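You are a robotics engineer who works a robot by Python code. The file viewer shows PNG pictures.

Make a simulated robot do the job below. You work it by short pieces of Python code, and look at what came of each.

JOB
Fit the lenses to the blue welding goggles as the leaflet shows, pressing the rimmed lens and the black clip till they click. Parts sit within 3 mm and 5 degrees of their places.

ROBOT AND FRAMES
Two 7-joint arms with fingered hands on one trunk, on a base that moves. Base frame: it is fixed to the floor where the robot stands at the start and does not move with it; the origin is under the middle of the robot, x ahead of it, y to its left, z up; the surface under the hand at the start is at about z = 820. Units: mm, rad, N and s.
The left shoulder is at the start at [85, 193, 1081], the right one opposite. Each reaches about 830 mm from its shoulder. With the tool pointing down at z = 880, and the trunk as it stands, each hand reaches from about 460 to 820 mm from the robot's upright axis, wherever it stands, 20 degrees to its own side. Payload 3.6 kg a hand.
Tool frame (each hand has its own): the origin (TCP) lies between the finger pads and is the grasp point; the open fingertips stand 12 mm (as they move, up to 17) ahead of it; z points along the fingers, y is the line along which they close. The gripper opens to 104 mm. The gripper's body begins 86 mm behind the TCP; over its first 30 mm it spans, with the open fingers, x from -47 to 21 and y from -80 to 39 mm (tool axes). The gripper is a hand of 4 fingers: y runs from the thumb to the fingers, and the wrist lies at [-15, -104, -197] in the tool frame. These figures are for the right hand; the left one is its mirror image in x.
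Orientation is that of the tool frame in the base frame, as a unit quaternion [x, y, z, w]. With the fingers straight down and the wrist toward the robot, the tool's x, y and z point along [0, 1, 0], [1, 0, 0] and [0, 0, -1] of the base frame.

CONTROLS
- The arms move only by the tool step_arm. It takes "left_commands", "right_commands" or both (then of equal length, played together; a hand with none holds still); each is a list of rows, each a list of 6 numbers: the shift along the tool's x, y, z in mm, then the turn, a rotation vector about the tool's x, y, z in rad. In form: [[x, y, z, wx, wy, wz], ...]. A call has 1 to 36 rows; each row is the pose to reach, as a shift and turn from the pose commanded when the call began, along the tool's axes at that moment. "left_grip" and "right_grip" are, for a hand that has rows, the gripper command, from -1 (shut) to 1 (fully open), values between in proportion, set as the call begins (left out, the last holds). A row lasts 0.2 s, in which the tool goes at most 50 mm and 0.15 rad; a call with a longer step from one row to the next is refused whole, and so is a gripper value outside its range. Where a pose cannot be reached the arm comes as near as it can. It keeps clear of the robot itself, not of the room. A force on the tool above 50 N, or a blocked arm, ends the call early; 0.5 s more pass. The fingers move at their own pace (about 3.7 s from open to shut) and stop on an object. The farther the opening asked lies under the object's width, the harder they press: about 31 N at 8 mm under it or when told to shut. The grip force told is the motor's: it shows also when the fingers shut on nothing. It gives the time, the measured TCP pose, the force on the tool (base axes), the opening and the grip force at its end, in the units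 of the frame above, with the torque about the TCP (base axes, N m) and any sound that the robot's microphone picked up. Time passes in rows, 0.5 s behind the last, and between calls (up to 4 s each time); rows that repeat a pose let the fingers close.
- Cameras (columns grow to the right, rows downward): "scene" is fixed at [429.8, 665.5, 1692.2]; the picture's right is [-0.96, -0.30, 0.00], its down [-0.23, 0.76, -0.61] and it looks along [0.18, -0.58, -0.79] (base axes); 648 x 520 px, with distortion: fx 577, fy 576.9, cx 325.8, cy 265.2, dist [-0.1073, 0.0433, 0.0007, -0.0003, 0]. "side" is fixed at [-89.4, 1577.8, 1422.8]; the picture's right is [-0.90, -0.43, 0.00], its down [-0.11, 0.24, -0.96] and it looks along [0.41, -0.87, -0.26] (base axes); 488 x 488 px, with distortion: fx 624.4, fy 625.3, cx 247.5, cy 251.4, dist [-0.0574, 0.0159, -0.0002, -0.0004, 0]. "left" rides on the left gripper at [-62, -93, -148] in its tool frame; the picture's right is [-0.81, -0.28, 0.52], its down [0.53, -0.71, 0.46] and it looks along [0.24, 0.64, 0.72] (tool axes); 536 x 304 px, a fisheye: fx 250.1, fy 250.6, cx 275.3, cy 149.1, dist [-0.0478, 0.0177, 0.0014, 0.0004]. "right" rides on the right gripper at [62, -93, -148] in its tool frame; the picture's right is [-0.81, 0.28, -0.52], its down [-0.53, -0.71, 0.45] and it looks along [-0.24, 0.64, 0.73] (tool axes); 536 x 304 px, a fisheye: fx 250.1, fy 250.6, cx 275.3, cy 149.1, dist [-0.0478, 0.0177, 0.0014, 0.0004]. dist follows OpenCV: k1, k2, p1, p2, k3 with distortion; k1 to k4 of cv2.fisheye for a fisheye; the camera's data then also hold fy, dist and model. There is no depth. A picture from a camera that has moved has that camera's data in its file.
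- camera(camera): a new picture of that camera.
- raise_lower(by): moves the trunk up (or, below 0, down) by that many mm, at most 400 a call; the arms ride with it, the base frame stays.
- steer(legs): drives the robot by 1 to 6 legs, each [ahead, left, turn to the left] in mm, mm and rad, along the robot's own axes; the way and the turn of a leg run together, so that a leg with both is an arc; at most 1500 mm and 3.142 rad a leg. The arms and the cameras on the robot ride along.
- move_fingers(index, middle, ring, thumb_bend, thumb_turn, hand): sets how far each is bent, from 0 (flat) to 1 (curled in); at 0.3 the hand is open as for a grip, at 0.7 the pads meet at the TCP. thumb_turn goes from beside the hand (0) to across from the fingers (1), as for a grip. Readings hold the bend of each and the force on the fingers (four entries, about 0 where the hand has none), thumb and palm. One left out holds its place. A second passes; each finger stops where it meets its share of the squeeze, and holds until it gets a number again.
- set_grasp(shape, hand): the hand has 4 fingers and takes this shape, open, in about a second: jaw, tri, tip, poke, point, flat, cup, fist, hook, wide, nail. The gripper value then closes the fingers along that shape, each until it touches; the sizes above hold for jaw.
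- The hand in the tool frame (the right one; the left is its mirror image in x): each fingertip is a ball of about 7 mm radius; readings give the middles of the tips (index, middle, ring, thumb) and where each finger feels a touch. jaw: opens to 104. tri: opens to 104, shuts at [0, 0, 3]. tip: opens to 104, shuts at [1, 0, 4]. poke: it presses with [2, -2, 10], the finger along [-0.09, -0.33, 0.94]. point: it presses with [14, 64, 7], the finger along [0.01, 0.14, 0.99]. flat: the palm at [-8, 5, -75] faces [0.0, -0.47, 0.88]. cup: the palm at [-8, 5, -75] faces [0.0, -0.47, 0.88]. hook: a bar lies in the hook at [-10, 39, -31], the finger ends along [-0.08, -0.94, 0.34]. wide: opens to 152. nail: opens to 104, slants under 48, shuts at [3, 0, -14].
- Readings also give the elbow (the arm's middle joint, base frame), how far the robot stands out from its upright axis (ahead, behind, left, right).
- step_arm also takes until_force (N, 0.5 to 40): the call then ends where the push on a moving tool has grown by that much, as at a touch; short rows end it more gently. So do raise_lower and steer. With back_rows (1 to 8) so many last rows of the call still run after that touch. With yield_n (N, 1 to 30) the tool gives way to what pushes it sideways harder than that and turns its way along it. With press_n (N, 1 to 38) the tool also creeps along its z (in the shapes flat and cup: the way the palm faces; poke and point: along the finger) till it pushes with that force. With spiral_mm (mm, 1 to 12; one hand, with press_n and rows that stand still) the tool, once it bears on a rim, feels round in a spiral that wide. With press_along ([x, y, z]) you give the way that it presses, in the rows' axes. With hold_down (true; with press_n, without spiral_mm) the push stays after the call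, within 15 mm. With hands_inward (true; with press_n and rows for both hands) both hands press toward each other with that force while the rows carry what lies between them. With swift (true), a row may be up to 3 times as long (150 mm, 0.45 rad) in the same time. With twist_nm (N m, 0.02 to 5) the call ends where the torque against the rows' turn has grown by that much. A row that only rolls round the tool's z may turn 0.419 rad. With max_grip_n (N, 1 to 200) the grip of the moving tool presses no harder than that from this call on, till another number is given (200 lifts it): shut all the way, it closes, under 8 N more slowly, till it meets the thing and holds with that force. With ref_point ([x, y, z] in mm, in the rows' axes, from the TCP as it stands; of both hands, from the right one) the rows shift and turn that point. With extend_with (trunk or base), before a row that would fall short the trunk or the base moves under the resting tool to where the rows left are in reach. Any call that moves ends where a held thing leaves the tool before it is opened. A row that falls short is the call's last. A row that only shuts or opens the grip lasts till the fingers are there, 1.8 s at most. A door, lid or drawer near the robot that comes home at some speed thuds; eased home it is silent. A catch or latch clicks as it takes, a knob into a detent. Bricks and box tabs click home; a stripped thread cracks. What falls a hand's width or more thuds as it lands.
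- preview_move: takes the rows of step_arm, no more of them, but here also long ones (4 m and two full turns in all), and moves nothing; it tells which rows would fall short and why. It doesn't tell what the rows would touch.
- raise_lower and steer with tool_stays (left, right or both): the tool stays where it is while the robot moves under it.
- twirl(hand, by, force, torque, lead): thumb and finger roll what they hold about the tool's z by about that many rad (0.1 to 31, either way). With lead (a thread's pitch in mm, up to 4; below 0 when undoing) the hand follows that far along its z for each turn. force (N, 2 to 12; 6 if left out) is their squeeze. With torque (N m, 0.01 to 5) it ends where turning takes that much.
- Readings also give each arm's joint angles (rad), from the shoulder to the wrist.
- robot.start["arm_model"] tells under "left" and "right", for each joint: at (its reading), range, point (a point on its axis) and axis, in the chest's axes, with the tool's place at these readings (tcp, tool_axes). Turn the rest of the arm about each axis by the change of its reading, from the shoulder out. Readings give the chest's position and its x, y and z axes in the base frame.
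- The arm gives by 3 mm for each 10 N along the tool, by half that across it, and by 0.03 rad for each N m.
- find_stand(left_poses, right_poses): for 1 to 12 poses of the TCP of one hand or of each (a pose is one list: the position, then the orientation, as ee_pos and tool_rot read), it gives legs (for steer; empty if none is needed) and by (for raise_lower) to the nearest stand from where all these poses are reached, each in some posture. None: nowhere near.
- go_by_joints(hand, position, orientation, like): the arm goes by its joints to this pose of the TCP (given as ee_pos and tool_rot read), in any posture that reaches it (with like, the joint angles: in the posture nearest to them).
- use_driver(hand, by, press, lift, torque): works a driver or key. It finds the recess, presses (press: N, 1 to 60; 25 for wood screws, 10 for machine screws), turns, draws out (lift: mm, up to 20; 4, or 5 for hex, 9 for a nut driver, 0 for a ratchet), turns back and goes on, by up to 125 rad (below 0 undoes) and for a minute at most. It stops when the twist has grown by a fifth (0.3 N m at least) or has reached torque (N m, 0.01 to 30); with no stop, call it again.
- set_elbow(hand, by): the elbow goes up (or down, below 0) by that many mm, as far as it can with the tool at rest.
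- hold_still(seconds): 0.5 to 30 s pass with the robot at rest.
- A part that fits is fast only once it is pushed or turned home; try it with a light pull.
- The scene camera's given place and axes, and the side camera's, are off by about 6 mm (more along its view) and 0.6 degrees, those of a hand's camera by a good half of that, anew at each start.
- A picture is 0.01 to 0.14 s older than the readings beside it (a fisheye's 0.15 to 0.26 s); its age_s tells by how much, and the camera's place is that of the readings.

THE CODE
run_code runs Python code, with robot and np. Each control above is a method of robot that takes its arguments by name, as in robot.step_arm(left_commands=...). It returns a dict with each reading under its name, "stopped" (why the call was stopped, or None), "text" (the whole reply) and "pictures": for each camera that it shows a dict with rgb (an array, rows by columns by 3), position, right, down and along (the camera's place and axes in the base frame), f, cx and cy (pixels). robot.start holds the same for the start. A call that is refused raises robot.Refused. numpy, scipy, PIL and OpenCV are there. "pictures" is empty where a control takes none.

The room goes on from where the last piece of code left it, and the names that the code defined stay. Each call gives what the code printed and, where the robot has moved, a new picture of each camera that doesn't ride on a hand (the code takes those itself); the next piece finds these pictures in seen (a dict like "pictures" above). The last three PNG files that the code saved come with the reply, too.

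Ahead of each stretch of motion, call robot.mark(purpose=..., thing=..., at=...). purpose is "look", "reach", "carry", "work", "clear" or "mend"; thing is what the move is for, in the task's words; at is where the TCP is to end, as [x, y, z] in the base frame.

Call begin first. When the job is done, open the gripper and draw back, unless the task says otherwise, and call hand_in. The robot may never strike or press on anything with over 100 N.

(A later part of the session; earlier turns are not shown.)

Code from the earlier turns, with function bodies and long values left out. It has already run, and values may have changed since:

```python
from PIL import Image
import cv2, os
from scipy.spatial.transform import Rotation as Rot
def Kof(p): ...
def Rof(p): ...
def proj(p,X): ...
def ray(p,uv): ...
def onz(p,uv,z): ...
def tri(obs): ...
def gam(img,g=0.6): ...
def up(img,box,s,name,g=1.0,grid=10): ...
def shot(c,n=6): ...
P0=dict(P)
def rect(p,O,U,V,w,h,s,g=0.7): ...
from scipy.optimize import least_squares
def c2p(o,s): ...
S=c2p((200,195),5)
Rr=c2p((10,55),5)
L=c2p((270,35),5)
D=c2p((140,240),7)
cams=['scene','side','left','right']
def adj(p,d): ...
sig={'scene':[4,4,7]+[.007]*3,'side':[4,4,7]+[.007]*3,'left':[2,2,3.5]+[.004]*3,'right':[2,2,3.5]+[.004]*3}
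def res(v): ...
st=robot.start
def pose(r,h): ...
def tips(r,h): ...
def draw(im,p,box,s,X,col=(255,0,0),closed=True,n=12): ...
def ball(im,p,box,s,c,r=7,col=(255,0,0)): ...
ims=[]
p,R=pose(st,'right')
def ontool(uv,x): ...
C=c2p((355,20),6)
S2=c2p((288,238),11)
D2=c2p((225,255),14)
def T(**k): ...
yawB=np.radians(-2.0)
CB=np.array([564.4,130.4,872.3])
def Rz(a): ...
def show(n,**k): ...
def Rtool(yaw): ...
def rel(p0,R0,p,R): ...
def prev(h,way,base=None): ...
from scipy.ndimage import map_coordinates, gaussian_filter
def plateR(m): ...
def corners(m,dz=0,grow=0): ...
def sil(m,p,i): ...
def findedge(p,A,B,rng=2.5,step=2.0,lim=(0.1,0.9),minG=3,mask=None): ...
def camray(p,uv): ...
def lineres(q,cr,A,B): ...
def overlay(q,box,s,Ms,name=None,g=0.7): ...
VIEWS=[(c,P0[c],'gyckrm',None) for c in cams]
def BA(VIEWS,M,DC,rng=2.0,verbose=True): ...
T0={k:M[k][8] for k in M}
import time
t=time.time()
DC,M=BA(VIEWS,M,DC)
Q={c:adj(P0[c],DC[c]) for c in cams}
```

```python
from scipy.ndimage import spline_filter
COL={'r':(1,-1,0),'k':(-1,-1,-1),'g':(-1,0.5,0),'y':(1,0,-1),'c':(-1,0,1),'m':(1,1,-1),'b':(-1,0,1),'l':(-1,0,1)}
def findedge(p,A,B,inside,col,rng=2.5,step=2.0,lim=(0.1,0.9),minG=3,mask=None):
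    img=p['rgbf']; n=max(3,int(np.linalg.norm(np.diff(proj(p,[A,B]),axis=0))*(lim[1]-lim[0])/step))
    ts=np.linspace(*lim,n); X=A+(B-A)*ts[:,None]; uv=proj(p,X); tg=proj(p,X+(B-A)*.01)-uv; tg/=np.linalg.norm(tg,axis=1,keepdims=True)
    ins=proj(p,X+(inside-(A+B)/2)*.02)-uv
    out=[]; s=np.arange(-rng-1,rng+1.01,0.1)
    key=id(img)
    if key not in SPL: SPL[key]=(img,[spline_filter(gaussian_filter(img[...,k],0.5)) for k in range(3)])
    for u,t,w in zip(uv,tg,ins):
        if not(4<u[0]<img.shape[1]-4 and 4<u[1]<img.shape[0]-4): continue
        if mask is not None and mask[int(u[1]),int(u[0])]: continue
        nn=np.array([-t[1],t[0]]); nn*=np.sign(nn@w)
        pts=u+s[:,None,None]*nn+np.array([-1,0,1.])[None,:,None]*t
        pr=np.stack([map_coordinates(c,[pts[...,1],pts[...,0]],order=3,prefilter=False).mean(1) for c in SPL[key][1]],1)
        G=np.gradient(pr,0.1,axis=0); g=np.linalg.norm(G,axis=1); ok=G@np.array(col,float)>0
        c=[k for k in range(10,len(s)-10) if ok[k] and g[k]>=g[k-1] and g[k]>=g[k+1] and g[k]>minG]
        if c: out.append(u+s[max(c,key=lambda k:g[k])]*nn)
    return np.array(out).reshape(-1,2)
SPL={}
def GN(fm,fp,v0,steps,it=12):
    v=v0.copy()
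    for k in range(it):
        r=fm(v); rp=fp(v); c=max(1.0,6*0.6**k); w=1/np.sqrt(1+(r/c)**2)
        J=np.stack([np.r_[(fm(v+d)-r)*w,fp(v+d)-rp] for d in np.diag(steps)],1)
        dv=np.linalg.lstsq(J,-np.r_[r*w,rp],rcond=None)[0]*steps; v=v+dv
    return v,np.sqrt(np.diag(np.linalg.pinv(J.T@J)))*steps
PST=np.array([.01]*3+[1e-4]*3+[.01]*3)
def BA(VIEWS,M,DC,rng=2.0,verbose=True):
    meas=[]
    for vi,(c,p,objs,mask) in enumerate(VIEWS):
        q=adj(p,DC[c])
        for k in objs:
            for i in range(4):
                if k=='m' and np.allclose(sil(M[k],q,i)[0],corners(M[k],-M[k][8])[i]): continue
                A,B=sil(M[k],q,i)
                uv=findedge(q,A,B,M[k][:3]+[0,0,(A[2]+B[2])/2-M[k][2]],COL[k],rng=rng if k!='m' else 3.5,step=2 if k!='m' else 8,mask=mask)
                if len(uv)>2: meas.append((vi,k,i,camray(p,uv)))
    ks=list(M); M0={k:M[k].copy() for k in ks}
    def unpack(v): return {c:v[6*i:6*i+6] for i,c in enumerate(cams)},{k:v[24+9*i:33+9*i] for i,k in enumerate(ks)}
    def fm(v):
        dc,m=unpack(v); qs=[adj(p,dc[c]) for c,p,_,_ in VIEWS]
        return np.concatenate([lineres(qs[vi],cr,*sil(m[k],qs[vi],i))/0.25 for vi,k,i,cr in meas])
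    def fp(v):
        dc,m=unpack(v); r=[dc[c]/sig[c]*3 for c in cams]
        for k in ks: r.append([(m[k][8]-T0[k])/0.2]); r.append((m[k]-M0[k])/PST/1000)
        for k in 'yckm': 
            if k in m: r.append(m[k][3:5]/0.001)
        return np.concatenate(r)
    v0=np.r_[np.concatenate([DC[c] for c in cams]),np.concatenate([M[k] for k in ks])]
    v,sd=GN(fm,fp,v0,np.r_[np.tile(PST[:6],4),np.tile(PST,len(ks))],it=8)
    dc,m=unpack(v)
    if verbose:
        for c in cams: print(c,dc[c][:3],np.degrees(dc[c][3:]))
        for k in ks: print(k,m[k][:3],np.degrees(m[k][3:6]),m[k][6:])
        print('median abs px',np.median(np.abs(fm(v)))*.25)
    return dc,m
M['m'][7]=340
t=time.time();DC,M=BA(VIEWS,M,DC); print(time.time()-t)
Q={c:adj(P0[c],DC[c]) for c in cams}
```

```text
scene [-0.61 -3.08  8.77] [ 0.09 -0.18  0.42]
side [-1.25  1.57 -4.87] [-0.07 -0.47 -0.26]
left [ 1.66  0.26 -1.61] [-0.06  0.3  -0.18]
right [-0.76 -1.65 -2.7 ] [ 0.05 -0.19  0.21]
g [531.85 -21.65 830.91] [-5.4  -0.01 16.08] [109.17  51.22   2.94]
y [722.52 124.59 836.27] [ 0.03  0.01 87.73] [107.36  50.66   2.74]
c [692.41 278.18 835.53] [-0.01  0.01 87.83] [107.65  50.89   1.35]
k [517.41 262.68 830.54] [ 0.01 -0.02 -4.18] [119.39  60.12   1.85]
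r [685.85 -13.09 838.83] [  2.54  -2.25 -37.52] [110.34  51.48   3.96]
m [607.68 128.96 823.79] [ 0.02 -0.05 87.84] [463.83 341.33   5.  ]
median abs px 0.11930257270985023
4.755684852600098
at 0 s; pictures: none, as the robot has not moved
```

```python
from scipy.interpolate import PchipInterpolator
from scipy.spatial.transform import Slerp
H='left'
last=st
LOG=[]
CMD=[np.array(st['left_ee_pos'],float),Rtool(0)]
def rep(r,full=False):
    global last; last=r; LOG.append({k:v for k,v in r.items() if k!='pictures'})
    if full: print(r['text']); return r
    p,R=pose(r,H)
    print('t',r['clock'],'stop',r['stopped'],'pos',p,'yaw %.2f'%np.degrees(np.arctan2(R[1,1],R[0,1])),'z',np.round(R[:,2],3).tolist(),'F',r[H+'_ft_force'],'w',r[H+'_gripper_width'],'g',r[H+'_grasp_force'],'ff',r[H+'_finger forces'])
    print('  tips',r[H+'_fingertips'],'j',r[H+'_joint angles'])
    ex={k:v for k,v in r.items() if k not in st}
    if ex: print('  ',ex)
    return r
def path(way,speed=40,wmax=0.12,nmin=2):
    p0,R0=CMD
    Ps=np.array([p0]+[w[0] for w in way],float); Rs=[R0]+[w[1] for w in way]
    rv=np.array([Rot.from_matrix(R0.T@R).as_rotvec() for R in Rs])
    d=np.maximum(np.linalg.norm(np.diff(Ps,axis=0),axis=1)/speed,np.linalg.norm(np.diff(rv,axis=0),axis=1)/wmax)+1e-6
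    s=np.r_[0,np.cumsum(d)]; f=PchipInterpolator(s,np.c_[(Ps-p0)@R0,rv])
    n=max(nmin,int(np.ceil(s[-1]))+1)
    while True:
        k=np.arange(n)+.5; vel=np.minimum(1,np.minimum(k,n-k)/2.5); u=np.cumsum(vel)/vel.sum()
        rows=f(u*s[-1]); dd=np.diff(np.vstack([np.zeros(6),rows]),axis=0)
        if np.linalg.norm(dd[:,:3],axis=1).max()<=min(49,speed*1.15) and np.linalg.norm(dd[:,3:],axis=1).max()<=min(.147,wmax*1.15): return rows.tolist()
        n+=1
def go(way,grip=None,speed=40,wmax=0.12,nmin=2,hold=0,full=False,**kw):
    rows=path(way,speed,wmax,nmin); rows+= [rows[-1]]*hold
    pv=robot.preview_move(**{H+'_commands':rows})['text']
    if 'every row is in reach' not in pv: raise RuntimeError(pv)
    if grip is not None: kw[H+'_grip']=grip
    r=robot.step_arm(**{H+'_commands':rows},**kw)
    if r['stopped'] or 'press_n' in kw: CMD[0]=pose(r,H)[0]; CMD[1]=way[-1][1] if not r['stopped'] or np.allclose(CMD[1],way[-1][1]) else pose(r,H)[1]
    else: CMD[0]=np.array(way[-1][0],float); CMD[1]=way[-1][1]
    return rep(r,full)
RT=lambda deg:Rtool(np.radians(deg))
robot.mark(purpose='reach',thing='rimmed lens',at=[681,-19,835])
r=rep(robot.set_grasp(shape='wide',hand='left'))
r=go([((635,35,1025),RT(-30)),((681,-19,885),RT(-37.5))],grip=2*122/152-1,full=True)
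V1=shot('left'); S1=shot('scene',2); R1=shot('right')
overlay(adj(V1,DC['left']),(150,0,536,304),3.5,[M['r'],M['g'],M['y']],'a.png');
up(R1['rgb'],(0,0,536,304),2.5,'b.png',0.7,0);
```

```text
t 0.9 stop None pos [ 407.9  299.6 1148.7] yaw 0.00 z [-0.003, 0.0, -1.0] F [-0.1, 0.0, -0.2] w 149.3 g 0.1 ff [0.1, 0.0, 0.0, 0.0, 0.0, 0.1]
  tips [[-5.8, 81.9, -14.4], [11.2, 80.1, -11.2], [28.6, 79.8, -12.0], [0.0, -83.2, -14.5]] j [2.311, 1.192, -0.703, 2.039, 1.592, -2.011, 0.773]
clock: 4.7
left_ee_pos: [681.8, -20.3, 884.5]
left_tool_rot: [0.897, 0.442, 0.0, 0.002]
left_ft_force: [0.0, 0.9, 0.2]
left_wrist_torque: [-0.02, 0.01, -0.02]
left_gripper_width: 119.7
left_grasp_force: 0.0
left_shape: wide
left_bend: [0.26, 0.25, 0.24, 0.03, 0.97]
left_finger forces: [0.0, 0.0, 0.0, 0.1, 0.0, 0.0]
left_fingertips: [[-6.7, 66.6, -1.4], [11.1, 67.8, -1.4], [27.9, 69.2, -5.1], [0.0, -69.1, -3.0]]
left_joint angles: [1.988, 0.25, -1.236, 1.114, 1.185, -1.115, 0.171]
left_elbow: [391.5, 243.4, 1036.1]
right_ee_pos: [514.4, -49.0, 1122.8]
right_tool_rot: [0.707, 0.707, 0.001, 0.001]
right_ft_force: [-0.9, 1.1, 0.7]
right_wrist_torque: [-0.02, 0.01, 0.01]
right_gripper_width: 103.7
right_grasp_force: 0.0
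right_shape: jaw
right_bend: [0.3, 0.3, 0.3, 0.3, 0.97]
right_finger forces: [0.0, 0.1, 0.0, 0.0, 0.0, 0.0]
right_fingertips: [[5.8, 58.2, 2.7], [-11.2, 59.3, 3.9], [-28.4, 58.9, -0.1], [-0.3, -58.9, 2.4]]
right_joint angles: [2.36, 0.426, -1.005, 1.782, -1.923, 1.991, -1.977]
right_elbow: [369.1, -298.8, 1152.5]
left joints allow a turn about the tool's z of: [0.698, -0.698]
trunk travel left (down, up): [-312.0, 225.0]
robot x, y, heading: [-0.2, -3.1, 0.005]
stands out: [766.0, 282.0, 319.0, 371.0]
chest position: [68.2, 0.6, 1093.0]
chest axes: [[0.8318, 0.0, -0.5551], [0.0, 1.0, 0.0], [0.5551, 0.0, 0.8318]]
at 5 s; pictures: scene, side, a.png, b.png
```

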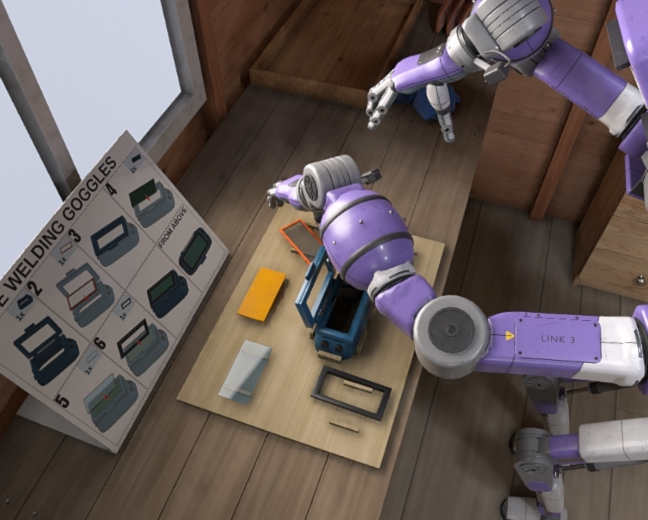

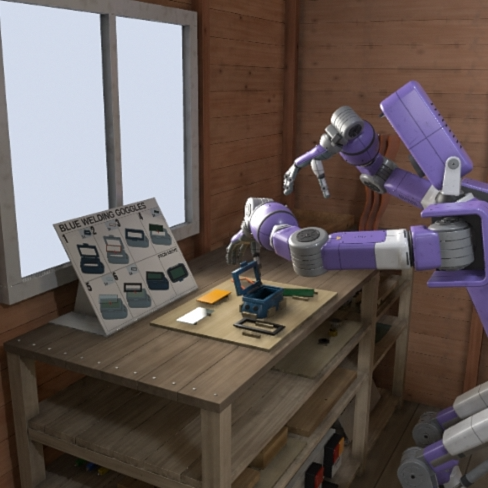

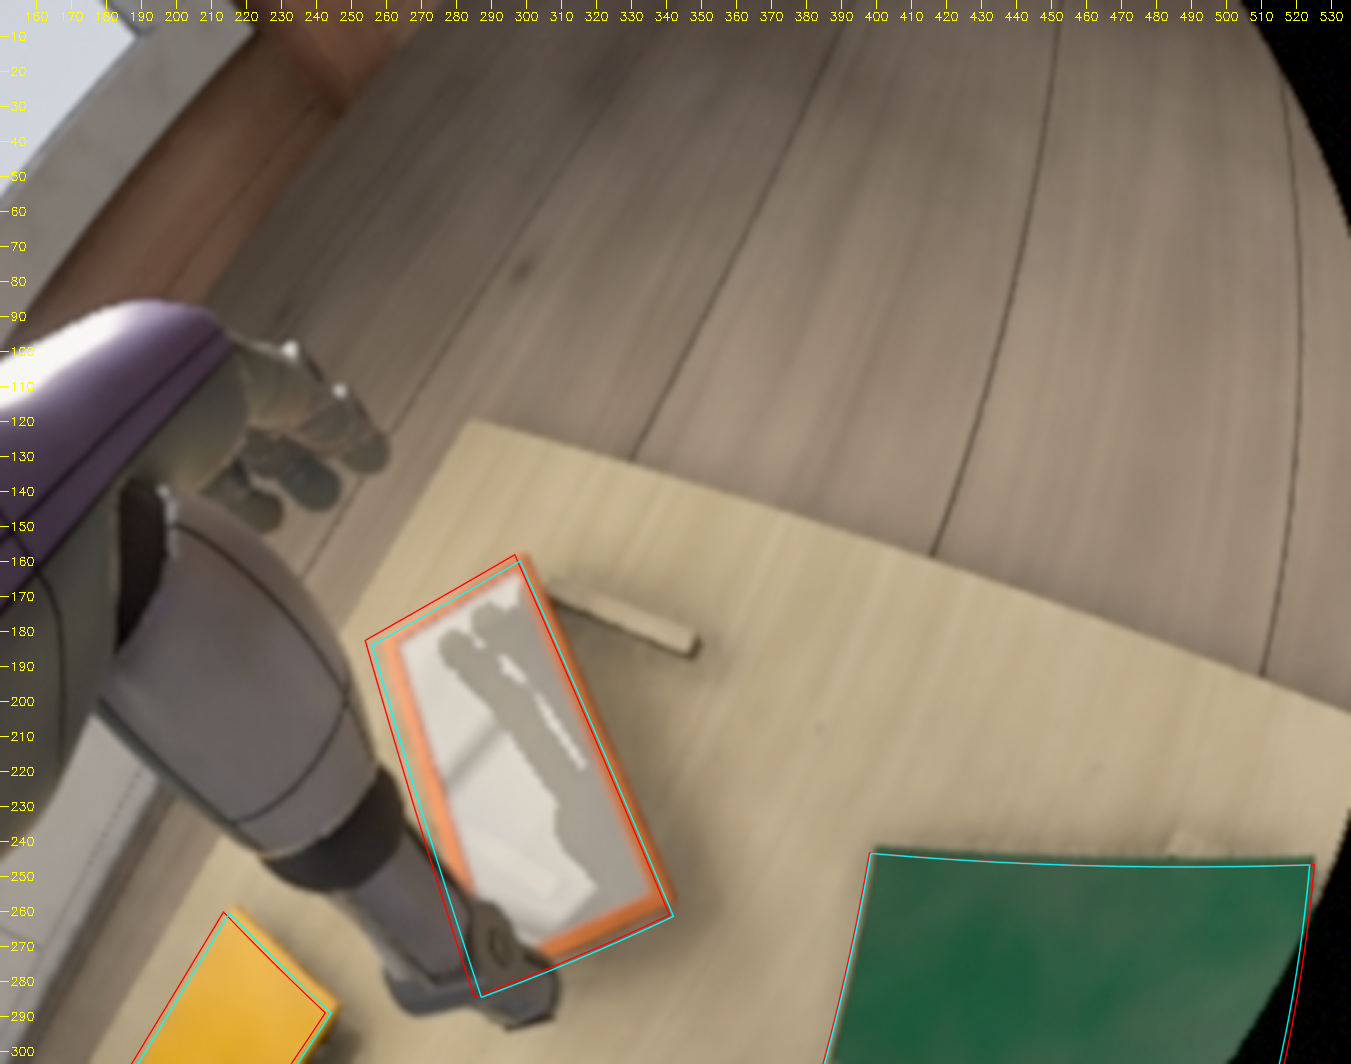

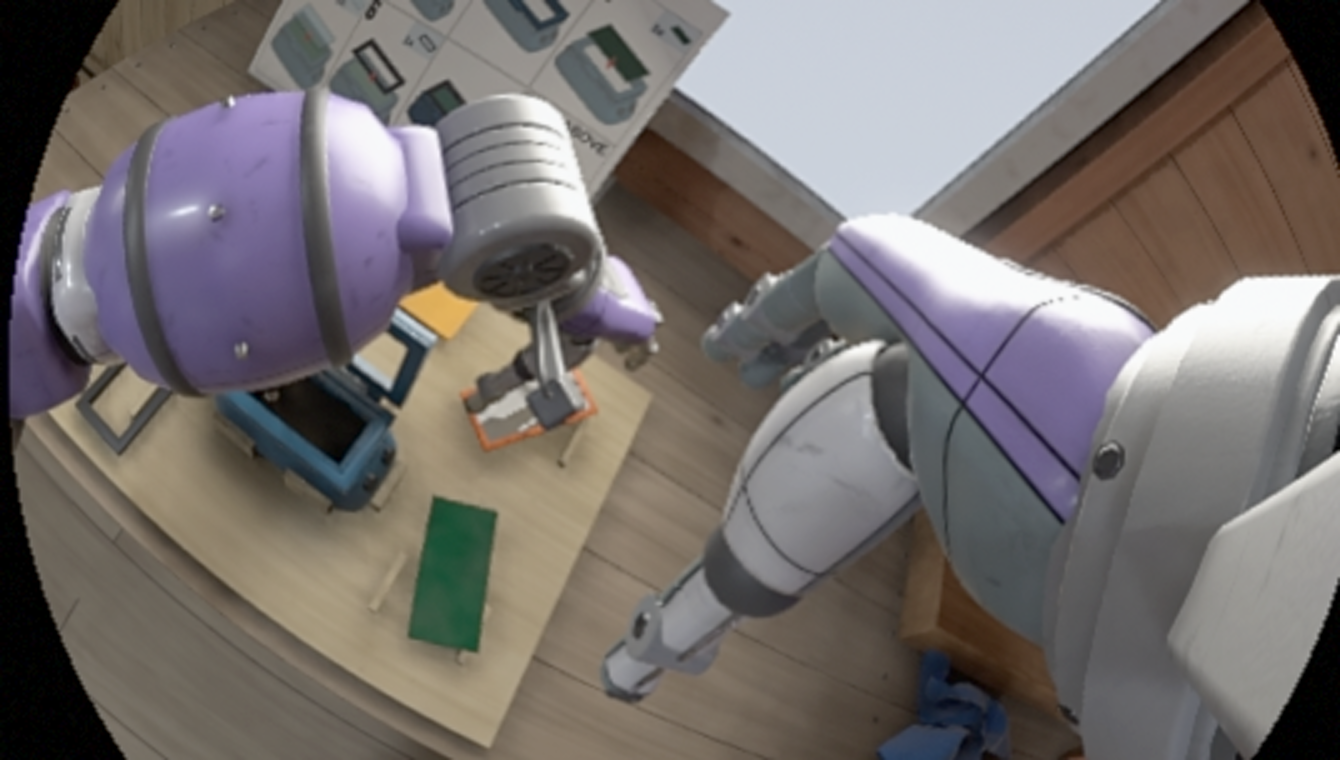

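```python
def polymask(shape,polys):
    m=np.zeros(shape[:2],np.uint8)
    for pl in polys: cv2.fillPoly(m,[np.array(pl,np.int32)],1)
    return m>0
def fishmask(p):
    yy,xx=np.mgrid[:304,:536]; return np.hypot(xx-p['cx'],yy-p['cy'])>262
mk=polymask((304,536),[[(0,100),(200,80),(240,92),(266,128),(240,165),(262,215),(290,250),(314,275),(312,303),(0,303)]])|fishmask(V1)
VIEWS.append(('left',V1,'rgym',mk))
def BA(VIEWS,M,DC,rng=2.0,verbose=True,DV=None):
    meas=[]; nv=len(VIEWS); DV=list(DV or [])+[np.zeros(6)]*(nv-len(DV or []))
    for vi,(c,p,objs,mask) in enumerate(VIEWS):
        q=adj(p,DC[c]+DV[vi])
        for k in objs:
            for i in range(4):
                if k=='m' and np.allclose(sil(M[k],q,i)[0],corners(M[k],-M[k][8])[i]): continue
                A,B=sil(M[k],q,i)
                uv=findedge(q,A,B,M[k][:3]+[0,0,(A[2]+B[2])/2-M[k][2]],COL[k],rng=rng if k!='m' else 3.5,step=3 if k!='m' else 10,mask=mask)
                if len(uv)>2: meas.append((vi,k,i,camray(p,uv)))
    ks=list(M); M0={k:M[k].copy() for k in ks}; o=24+9*len(ks)
    def unpack(v): return {c:v[6*i:6*i+6] for i,c in enumerate(cams)},{k:v[24+9*i:33+9*i] for i,k in enumerate(ks)},list(v[o:].reshape(-1,6))
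    def fm(v):
        dc,m,dv=unpack(v); qs=[adj(p,dc[c]+d) for (c,p,_,_),d in zip(VIEWS,dv)]
        return np.concatenate([lineres(qs[vi],cr,*sil(m[k],qs[vi],i))/0.25 for vi,k,i,cr in meas])
    def fp(v):
        dc,m,dv=unpack(v); r=[dc[c]/sig[c]*2 for c in cams]
        for (c,_,_,_),d in zip(VIEWS,dv): r.append(d/np.array([.4]*3+[.0015]*3)*(2 if c in('left','right') else 200))
        for k in ks: r.append([(m[k][8]-T0[k])/0.2]); r.append((m[k]-M0[k])/PST/1000)
        for k in 'yckm': 
            if k in m: r.append(m[k][3:5]/0.001)
        return np.concatenate(r)
    v0=np.r_[np.concatenate([DC[c] for c in cams]),np.concatenate([M[k] for k in ks]),np.concatenate(DV)]
    v,sd=GN(fm,fp,v0,np.r_[np.tile(PST[:6],4),np.tile(PST,len(ks)),np.tile(PST[:6],nv)],it=6)
    dc,m,dv=unpack(v)
    if verbose:
        for c in cams: print(c,dc[c][:3],np.degrees(dc[c][3:]))
        for d in dv[2:]: print('  v',d[:3],np.degrees(d[3:]))
        for k in ks: print(k,m[k][:3],np.degrees(m[k][3:6]),m[k][6:])
        print('median abs px',np.median(np.abs(fm(v)))*.25)
    return dc,m,dv
DC,M,DV=BA(VIEWS,M,DC,rng=4,verbose=False)
DC,M,DV=BA(VIEWS,M,DC,rng=1.5,DV=DV)
Q={c:adj(P0[c],DC[c]+DV[i]) for i,c in enumerate(cams)}
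q=adj(V1,DC['left']+DV[4]); box=(200,100,380,304)
im=overlay(q,box,6,[M['r'],M['g'],M['y']])
for t in tips(last,'left'): ball(im,q,np.array(box),6,t)
Image.fromarray(im).save('a.png')
```

```text
scene [-0.69 -3.58  7.89] [ 0.07 -0.11  0.43]
side [-1.31  2.14 -7.83] [-0.07 -0.41 -0.27]
left [ 1.49  1.07 -2.28] [-0.1   0.35 -0.2 ]
right [-0.08 -0.76 -3.13] [-0.07 -0.18  0.2 ]
  v [ 0.11 -0.02 -0.01] [ 0.02  0.05 -0.01]
  v [-0.   -0.03 -0.04] [-0.01 -0.03  0.03]
  v [-0.05  0.06 -0.02] [-0.03 -0.01 -0.01]
g [530.72 -22.79 830.08] [-5.57 -0.04 16.03] [109.3   51.35   2.93]
y [721.97 123.44 835.16] [ 0.02  0.01 87.67] [107.38  50.52   2.83]
c [692.07 277.26 833.96] [ 0.    0.   87.72] [108.17  51.02   1.4 ]
k [516.46 262.11 829.68] [ 0.01 -0.02 -4.22] [119.48  60.32   1.73]
r [685.33 -14.26 837.96] [  1.1   -1.26 -37.87] [106.32  50.91   4.  ]
m [607.21 128.12 822.64] [-0.03 -0.04 87.77] [465.11 341.11   5.  ]
median abs px 0.10315816627003987
at 5 s; pictures: a.png
```

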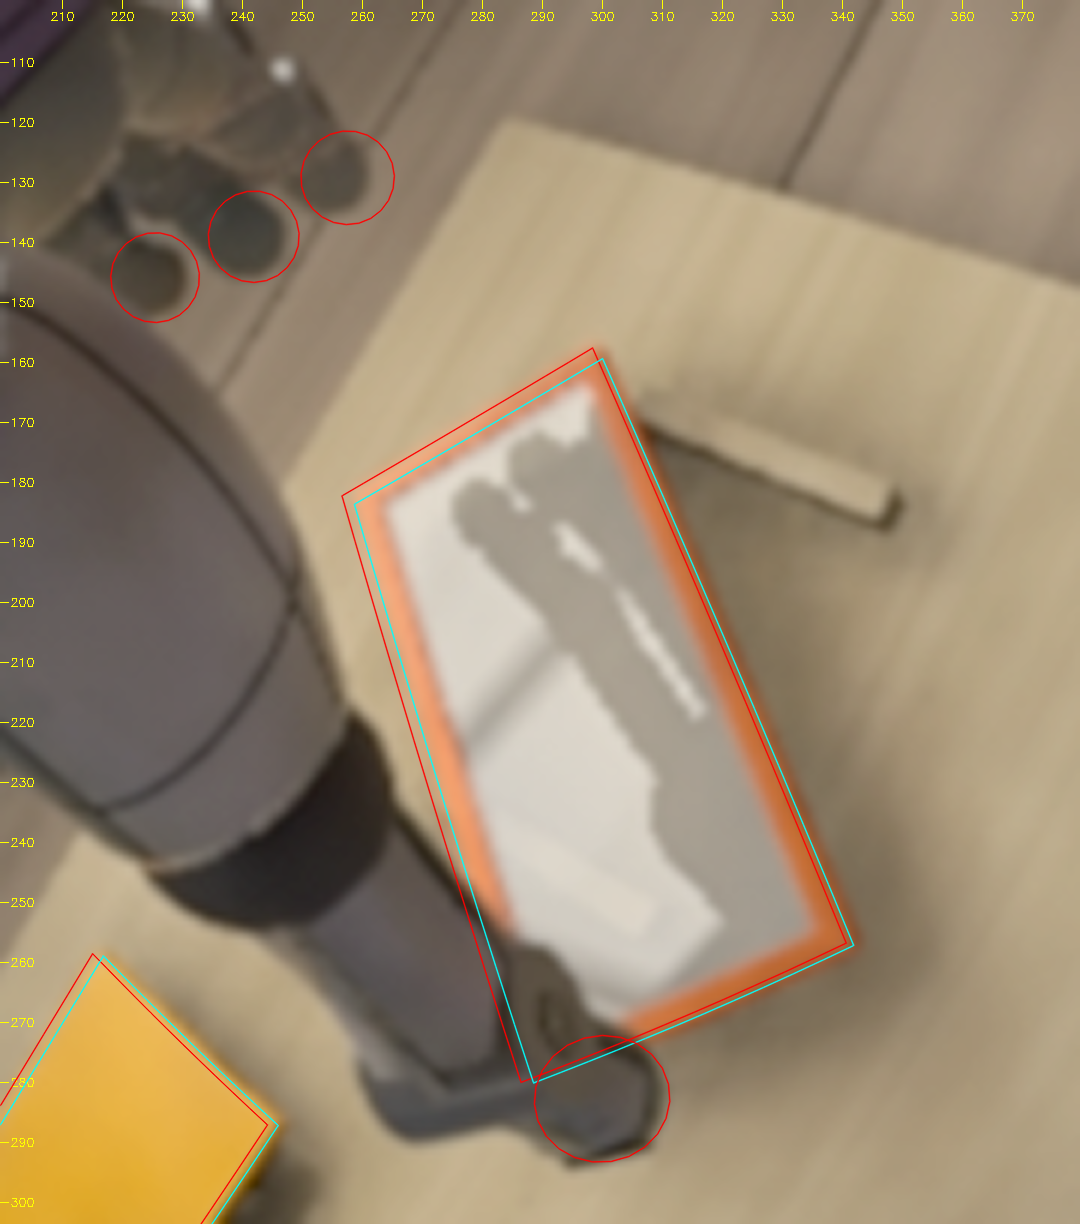

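```python
import inspect
PURE={(1,-1,0)}
def findedge(p,A,B,inside,col,rng=2.5,step=2.0,lim=(0.1,0.9),minG=3,mask=None,pure=False):
    img=p['rgbf']; n=max(3,int(np.linalg.norm(np.diff(proj(p,[A,B]),axis=0))*(lim[1]-lim[0])/step))
    ts=np.linspace(*lim,n); X=A+(B-A)*ts[:,None]; uv=proj(p,X); tg=proj(p,X+(B-A)*.01)-uv; tg/=np.linalg.norm(tg,axis=1,keepdims=True)
    ins=proj(p,X+(inside-(A+B)/2)*.02)-uv
    out=[]; s=np.arange(-rng-1,rng+1.01,0.1)
    key=id(img)
    if key not in SPL: SPL[key]=(img,[spline_filter(gaussian_filter(img[...,k],0.5)) for k in range(3)])
    for u,t,w in zip(uv,tg,ins):
        if not(4<u[0]<img.shape[1]-4 and 4<u[1]<img.shape[0]-4): continue
        if mask is not None and mask[int(u[1]),int(u[0])]: continue
        nn=np.array([-t[1],t[0]]); nn*=np.sign(nn@w)
        pts=u+s[:,None,None]*nn+np.array([-1,0,1.])[None,:,None]*t
        pr=np.stack([map_coordinates(c,[pts[...,1],pts[...,0]],order=3,prefilter=False).mean(1) for c in SPL[key][1]],1)
        G=np.gradient(pr,0.1,axis=0); g=np.linalg.norm(G,axis=1); ok=G@np.array(col,float)>0
        if pure or tuple(col) in PURE: g=G@np.array(col,float)
        c=[k for k in range(10,len(s)-10) if ok[k] and g[k]>=g[k-1] and g[k]>=g[k+1] and g[k]>minG]
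        if c: out.append(u+s[max(c,key=lambda k:g[k])]*nn)
    return np.array(out).reshape(-1,2)
M['r']=np.array([684.5,-14.2,835.5,0,0,np.radians(-37.8),108,51,4])
DC,M,DV=BA(VIEWS,M,DC,rng=3,DV=DV)
Q={c:adj(P0[c],DC[c]+DV[i]) for i,c in enumerate(cams)}
q=adj(V1,DC['left']+DV[4]); box=(200,100,380,304)
im=overlay(q,box,6,[M['r'],M['g'],M['y']])
for t in tips(last,'left'): ball(im,q,np.array(box),6,t)
Image.fromarray(im).save('a.png')
a=overlay(Q['scene'],(270,210,340,275),9,[M['r']]);b=overlay(Q['right'],(175,130,245,195),9,[M['r']]);c=overlay(Q['left'],(380,40,450,105),9,[M['r']]);d=overlay(Q['side'],(215,250,285,315),9,[M['r']])
Image.fromarray(np.vstack([np.hstack([a,b]),np.hstack([c,d])])).save('b.png')
```

```text
scene [-1.02 -2.92  7.36] [ 0.09 -0.1   0.44]
side [-1.45  1.82 -7.62] [-0.1  -0.42 -0.35]
left [ 1.74  0.89 -2.47] [-0.13  0.31 -0.19]
right [-0.05 -0.84 -3.  ] [-0.09 -0.19  0.19]
  v [ 0.11 -0.02 -0.  ] [ 0.01  0.06 -0.03]
  v [-0.   -0.03 -0.04] [-0.01 -0.03  0.03]
  v [-0.04  0.06 -0.03] [-0.03 -0.01 -0.  ]
g [530.68 -22.9  829.5 ] [-5.62 -0.07 16.05] [109.23  51.35   2.96]
y [722.1  123.51 834.61] [ 0.02  0.   87.66] [107.51  50.7    2.89]
c [692.19 277.57 833.43] [-0.    0.   87.74] [108.17  51.07   1.39]
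k [516.5  262.38 828.94] [ 0.01 -0.01 -4.24] [119.58  60.36   1.67]
r [685.91 -14.84 835.34] [ -1.9    0.42 -38.06] [108.25  51.35   4.04]
m [607.5  128.14 821.79] [-0.02 -0.04 87.79] [465.96 341.26   5.  ]
median abs px 0.11433633187916681
at 5 s; pictures: a.png, b.png
```

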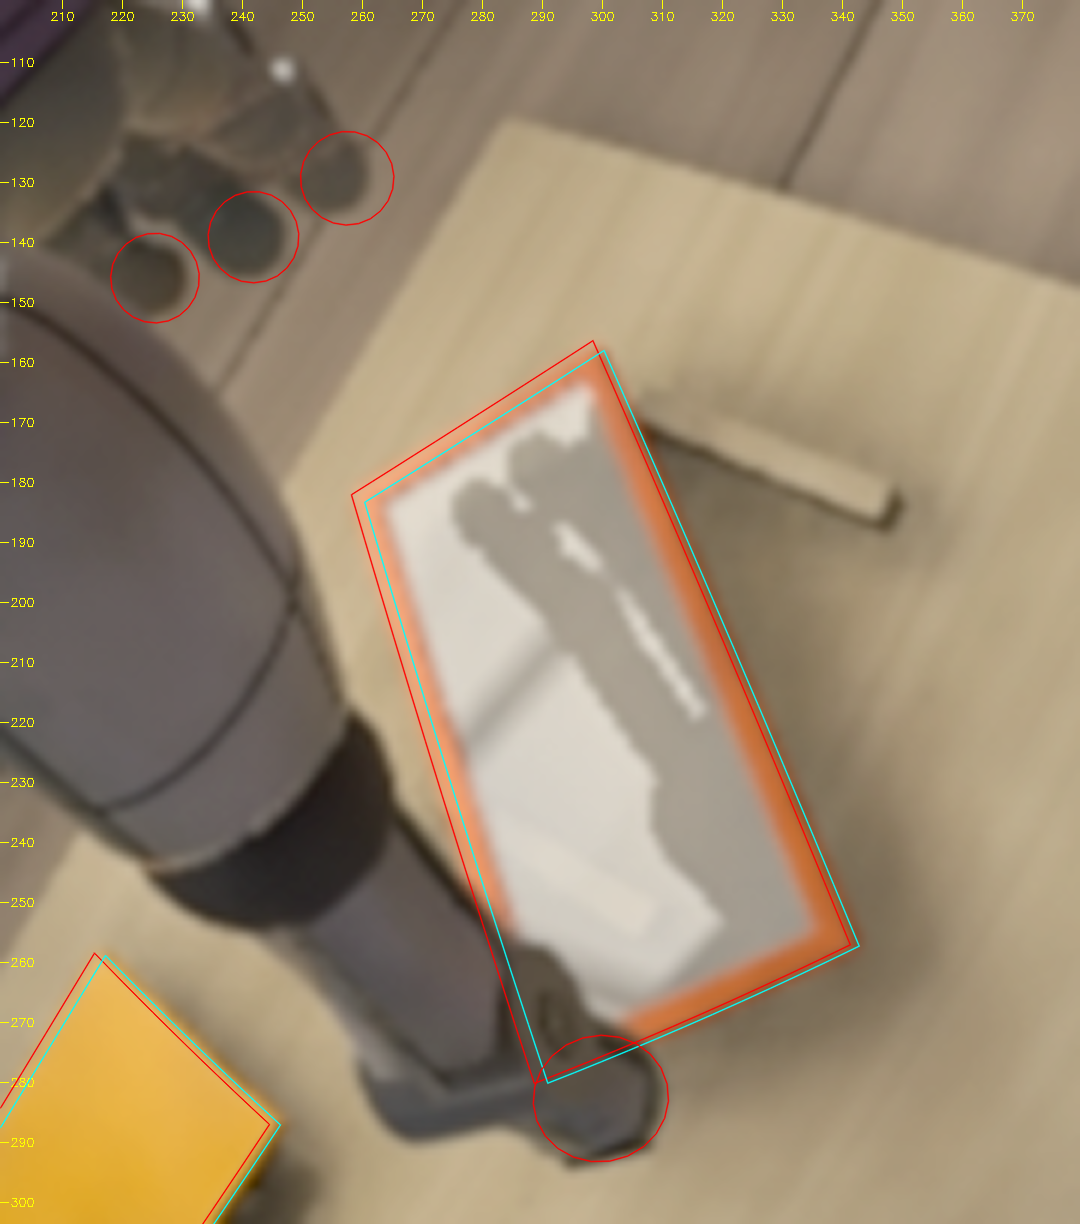

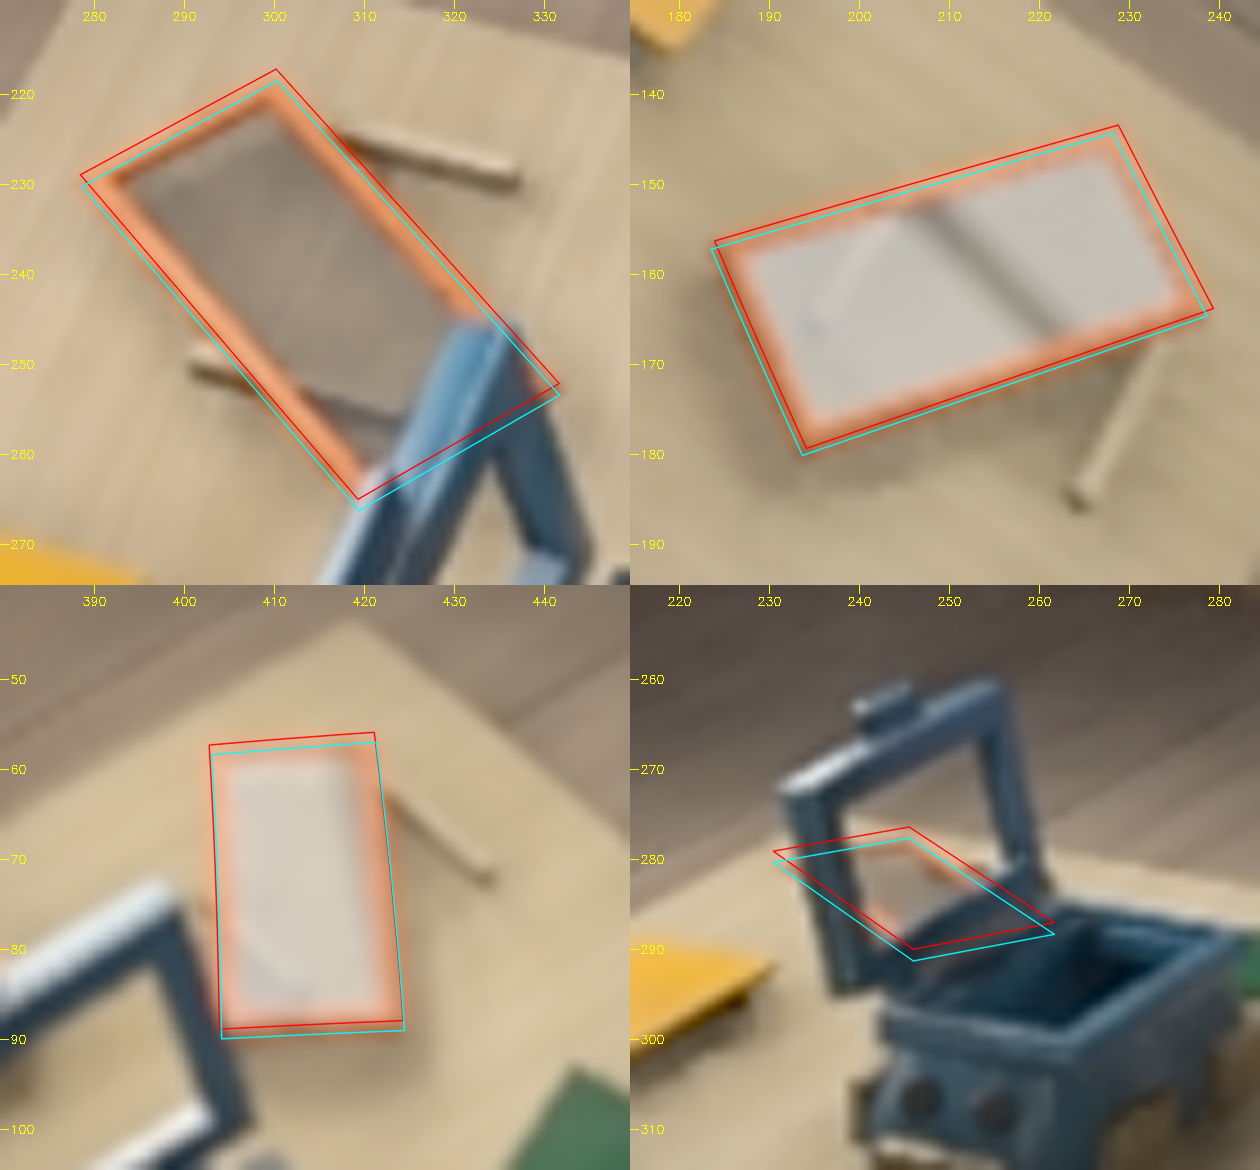

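```python
r=go([((680.6,-19,834.8),RT(-38))],speed=15)
V2=shot('left'); R2=shot('right',3)
q=adj(V2,DC['left']); box=(200,100,380,304)
im=overlay(q,box,6,[M['r']])
for t in tips(last,'left'): ball(im,q,np.array(box),6,t)
Image.fromarray(im).save('a.png')
up(R2['rgb'],(130,100,270,210),7,'b.png',0.7);
```

```text
t 6.4 stop None pos [681.4 -19.8 833.7] yaw -38.05 z [0.005, -0.002, -1.0] F [-0.4, 0.4, 1.6] w 120.1 g 0.0 ff [0.0, 1.8, 0.1, 0.0, 0.0, 0.1]
  tips [[-6.7, 66.6, -1.4], [11.1, 67.8, -1.4], [27.9, 69.2, -5.1], [0.0, -69.1, -3.0]] j [1.902, 0.244, -1.248, 1.093, 1.138, -1.033, 0.148]
   {'left_touch': [None, [9.0, 71.8, 5.2], None, None], "left joints allow a turn about the tool's z of": [0.698, -1.571]}
at 6 s; pictures: scene, side, a.png, b.png
```

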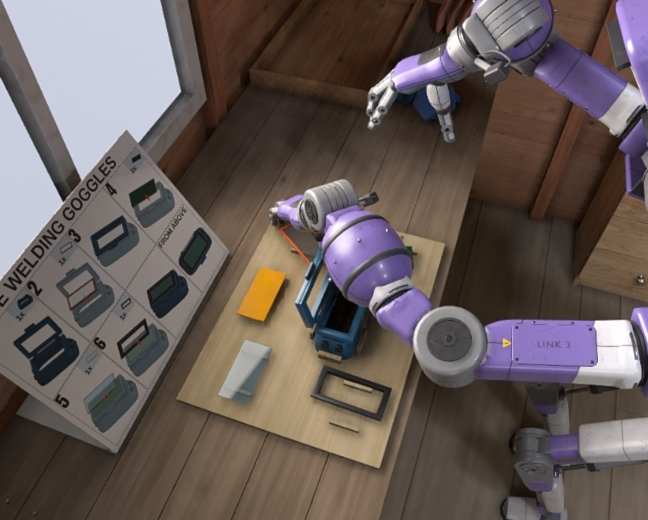

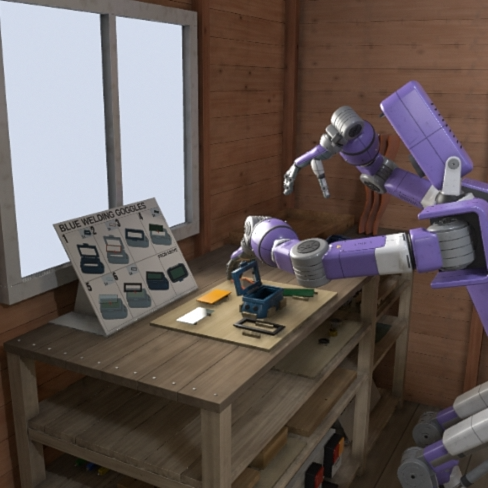

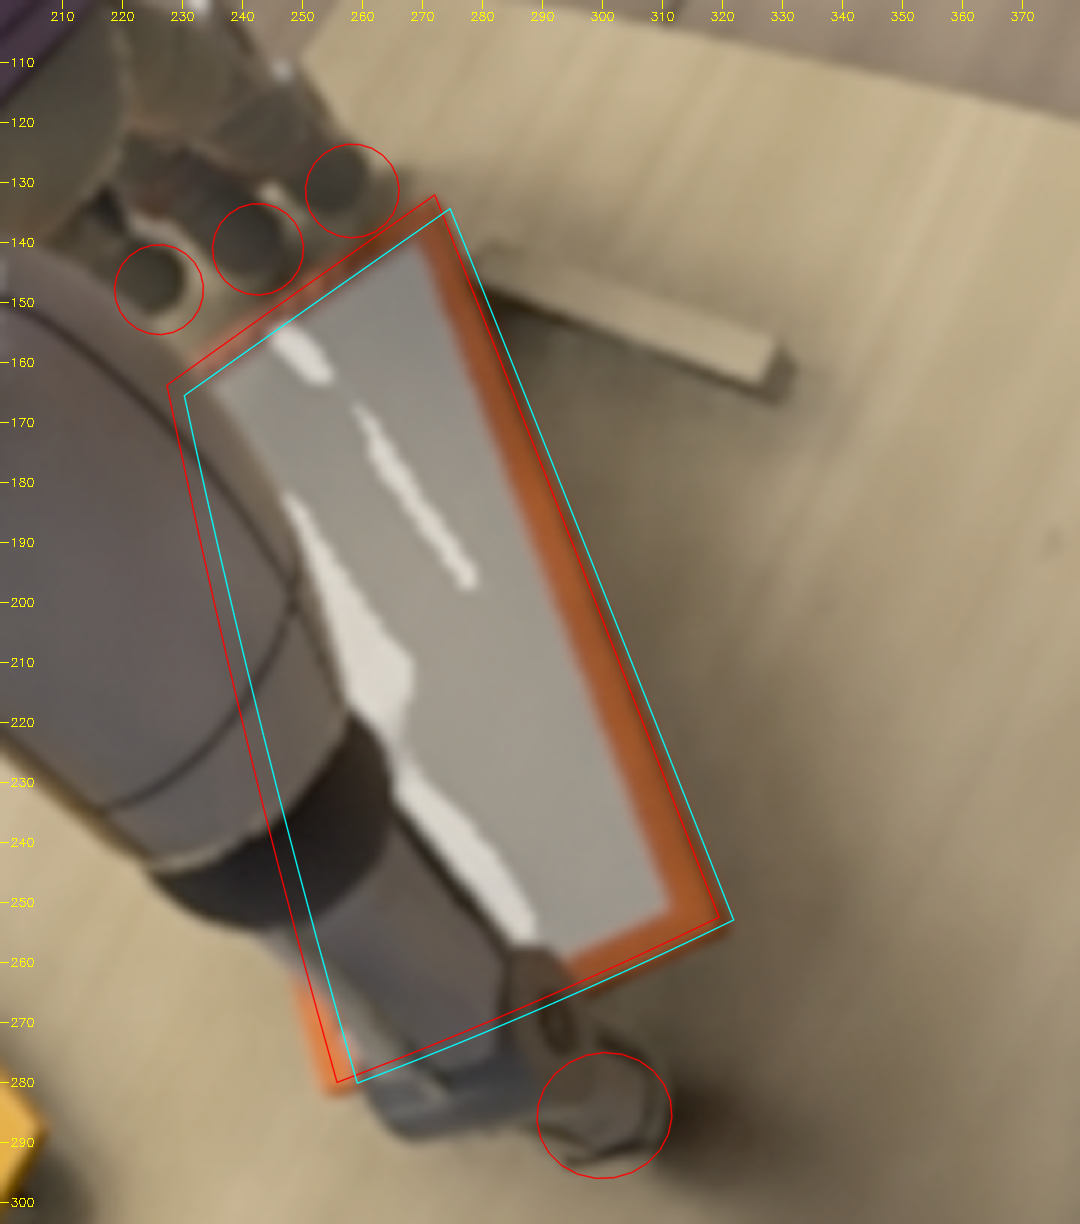

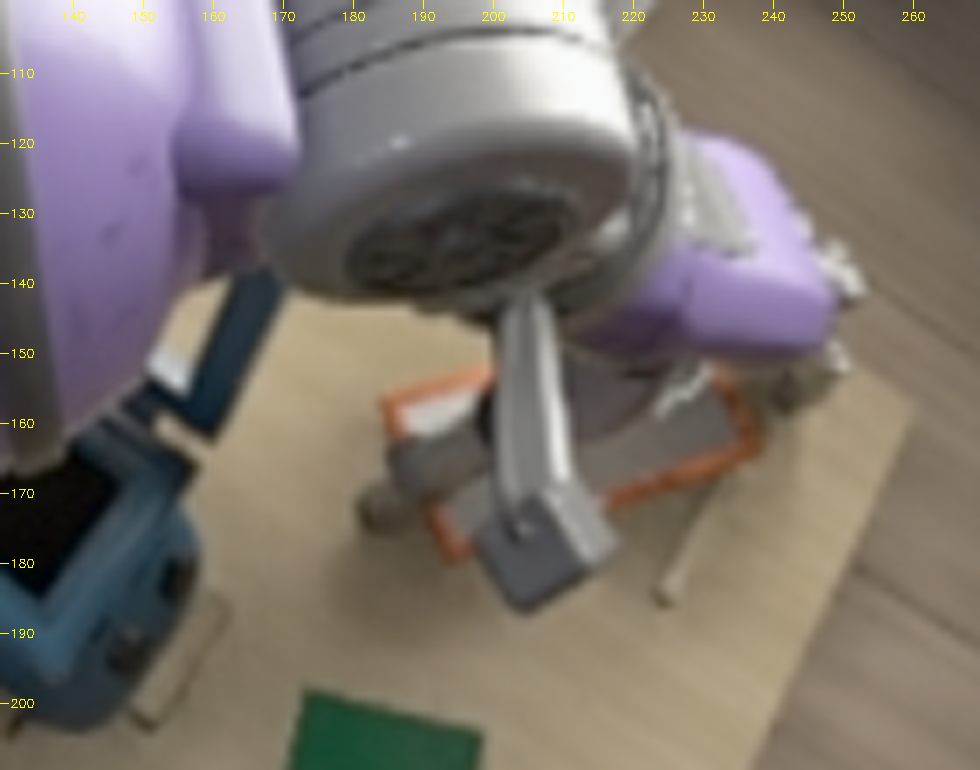

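```python
for p,r in [(P0['left'],st),(V1,LOG[1]),(V2,LOG[2])]:
    t,R=pose(r,'left'); print((p['position']-t)@R, np.round(Rof(p)@R,4).tolist())
rr=robot.camera(camera='left'); print(rr['text'])
```

```text
[ -63.    -91.71 -145.94] [[-0.811, -0.2729, 0.5175], [0.5319, -0.7124, 0.4578], [0.2437, 0.6465, 0.7229]]
[ -63.27  -90.66 -147.51] [[-0.8099, -0.2748, 0.5183], [0.5325, -0.7151, 0.4529], [0.2462, 0.6427, 0.7254]]
[ -63.35  -89.1  -148.4 ] [[-0.812, -0.2717, 0.5165], [0.5294, -0.7155, 0.4558], [0.2457, 0.6436, 0.7249]]
taken
at 6 s; pictures: none, as the robot has not moved
```

```python
for p in [P0['right'],R1,R2]: print(p['position'],np.round(Rof(p),4).tolist())
for l in LOG: print(l['right_ee_pos'],l['right_tool_rot'],l['chest position'],l['robot x, y, heading'])
for p in [V1,V2]: print(p['position'],np.round(Rof(p),4).tolist())
```

```text
[ 420.8   11.7 1268.4] [[0.2752, -0.8101, 0.5177], [-0.7134, -0.533, -0.4549], [0.6445, -0.2441, -0.7246]]
[ 420.7   11.9 1268.5] [[0.2751, -0.81, 0.5179], [-0.7132, -0.5331, -0.455], [0.6447, -0.2442, -0.7244]]
[ 420.5   11.8 1268.5] [[0.275, -0.8101, 0.5178], [-0.7132, -0.533, -0.4551], [0.6447, -0.2441, -0.7244]]
[514.5, -49.1, 1122.7] [0.707, 0.707, 0.001, 0.001] [67.4, 0.3, 1093.7] [-0.2, -3.1, 0.005]
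[514.4, -49.0, 1122.8] [0.707, 0.707, 0.001, 0.001] [68.2, 0.6, 1093.0] [-0.2, -3.1, 0.005]
[514.3, -49.1, 1122.8] [0.707, 0.707, 0.001, 0.001] [68.0, 0.7, 1093.0] [-0.2, -3.1, 0.005]
[ 571.1  -14.7 1031.8] [[-0.7104, -0.4766, -0.5179], [-0.2419, 0.8563, -0.4564], [0.661, -0.199, -0.7236]]
[571.4 -14.5 981.5] [[-0.7117, -0.473, -0.5194], [-0.2348, 0.857, -0.4587], [0.6621, -0.2045, -0.721]]
at 6 s; pictures: none, as the robot has not moved
```

```python
def BA(VIEWS,M,DC,rng=2.0,verbose=True,DV=None,extra=None):
    meas=[]; nv=len(VIEWS); DV=list(DV or [])+[np.zeros(6)]*(nv-len(DV or []))
    for vi,(c,p,objs,mask) in enumerate(VIEWS):
        q=adj(p,DC[c]+DV[vi])
        for k in objs:
            for i in range(4):
                if k=='m' and np.allclose(sil(M[k],q,i)[0],corners(M[k],-M[k][8])[i]): continue
                A,B=sil(M[k],q,i)
                uv=findedge(q,A,B,M[k][:3]+[0,0,(A[2]+B[2])/2-M[k][2]],COL[k],rng=rng if k!='m' else 3.5,step=3 if k!='m' else 10,mask=mask)
                if len(uv)>2: meas.append((vi,k,i,camray(p,uv)))
    ks=list(M); M0={k:M[k].copy() for k in ks}; o=24+9*len(ks)
    def unpack(v): return {c:v[6*i:6*i+6] for i,c in enumerate(cams)},{k:v[24+9*i:33+9*i] for i,k in enumerate(ks)},list(v[o:].reshape(-1,6))
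    def fm(v):
        dc,m,dv=unpack(v); qs=[adj(p,dc[c]+d) for (c,p,_,_),d in zip(VIEWS,dv)]
        return np.concatenate([lineres(qs[vi],cr,*sil(m[k],qs[vi],i))/0.25 for vi,k,i,cr in meas])
    def fp(v):
        dc,m,dv=unpack(v); r=[dc[c]/sig[c]*2 for c in cams]
        for (c,_,_,_),d in zip(VIEWS,dv): r.append(d/np.array([.8]*3+[.003]*3)*(2 if c in('left','right') else 400))
        for k in ks: r.append([(m[k][8]-T0[k])/0.2]); r.append((m[k]-M0[k])/PST/1000)
        for k in 'yckm': 
            if k in m: r.append(m[k][3:5]/0.001)
        if extra: r.append(extra(dc,m))
        return np.concatenate(r)
    v0=np.r_[np.concatenate([DC[c] for c in cams]),np.concatenate([M[k] for k in ks]),np.concatenate(DV)]
    v,sd=GN(fm,fp,v0,np.r_[np.tile(PST[:6],4),np.tile(PST,len(ks)),np.tile(PST[:6],nv)],it=6)
    dc,m,dv=unpack(v)
    if verbose:
        for c in cams: print(c,dc[c][:3],np.degrees(dc[c][3:]))
        for d in dv[2:]: print('  v',d[:3],np.degrees(d[3:]))
        for k in ks: print(k,m[k][:3],np.degrees(m[k][3:6]),m[k][6:])
        print('median abs px',np.median(np.abs(fm(v)))*.25)
    return dc,m,dv
mk2=polymask((304,536),[[(0,100),(200,80),(240,92),(263,128),(232,155),(232,165),(250,190),(262,218),(288,255),(314,275),(312,303),(258,303),(260,278),(247,262),(200,240),(0,303)]])|fishmask(V1)
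VIEWS.append(('left',V2,'rgm',mk2))
ex=lambda dc,m:np.r_[(m['m'][2]-827.5)/0.3,m['r'][3:5]/0.003]
DC,M,DV=BA(VIEWS,M,DC,rng=4,DV=DV,extra=ex,verbose=False)
DC,M,DV=BA(VIEWS,M,DC,rng=2,DV=DV,extra=ex)
Q={c:adj(P0[c],DC[c]+DV[i]) for i,c in enumerate(cams)}
q=adj(V2,DC['left']+DV[5]); box=(200,100,380,304)
im=overlay(q,box,6,[M['r'],M['m']])
for t in tips(last,'left'): ball(im,q,np.array(box),6,t)
Image.fromarray(im).save('a.png')
t,R=pose(last,'left'); print((corners(M['r'])-t)@R)
```

```text
scene [-0.83 -3.93 10.22] [ 0.14 -0.04  0.38]
side [-1.01  0.63 -5.64] [-0.01 -0.39 -0.33]
left [ 1.2   0.74 -3.54] [-0.07  0.28 -0.19]
right [ 0.59 -0.65 -3.76] [ 0.02 -0.18  0.15]
  v [ 0.31 -0.17  0.19] [ 0.04  0.12 -0.1 ]
  v [ 0.09 -0.1  -0.2 ] [ 0.01 -0.1   0.09]
  v [-0.41 -0.13 -1.84] [-0.1  -0.07 -0.07]
  v [0.29 0.42 1.47] [0.02 0.11 0.06]
g [529.83 -22.23 834.13] [-5.66 -0.1  16.18] [108.54  51.03   2.94]
y [719.88 123.47 839.1 ] [ 0.02  0.01 87.69] [106.9   50.37   2.85]
c [690.03 276.53 838.09] [-0.    0.   87.81] [107.48  50.73   1.4 ]
k [515.63 261.23 833.25] [ 0.   -0.01 -4.23] [118.88  59.98   1.8 ]
r [684.2  -14.12 839.68] [ -0.16  -0.01 -37.73] [107.89  50.71   4.03]
m [605.01 127.96 827.38] [-0.02 -0.05 87.83] [461.78 339.88   5.  ]
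median abs px 0.10650901249822678
[[-18.84  52.82  -5.88]
 [ 31.86  52.53  -5.68]
 [ 31.26 -55.35  -6.06]
 [-19.45 -55.07  -6.26]]
at 6 s; pictures: a.png
```

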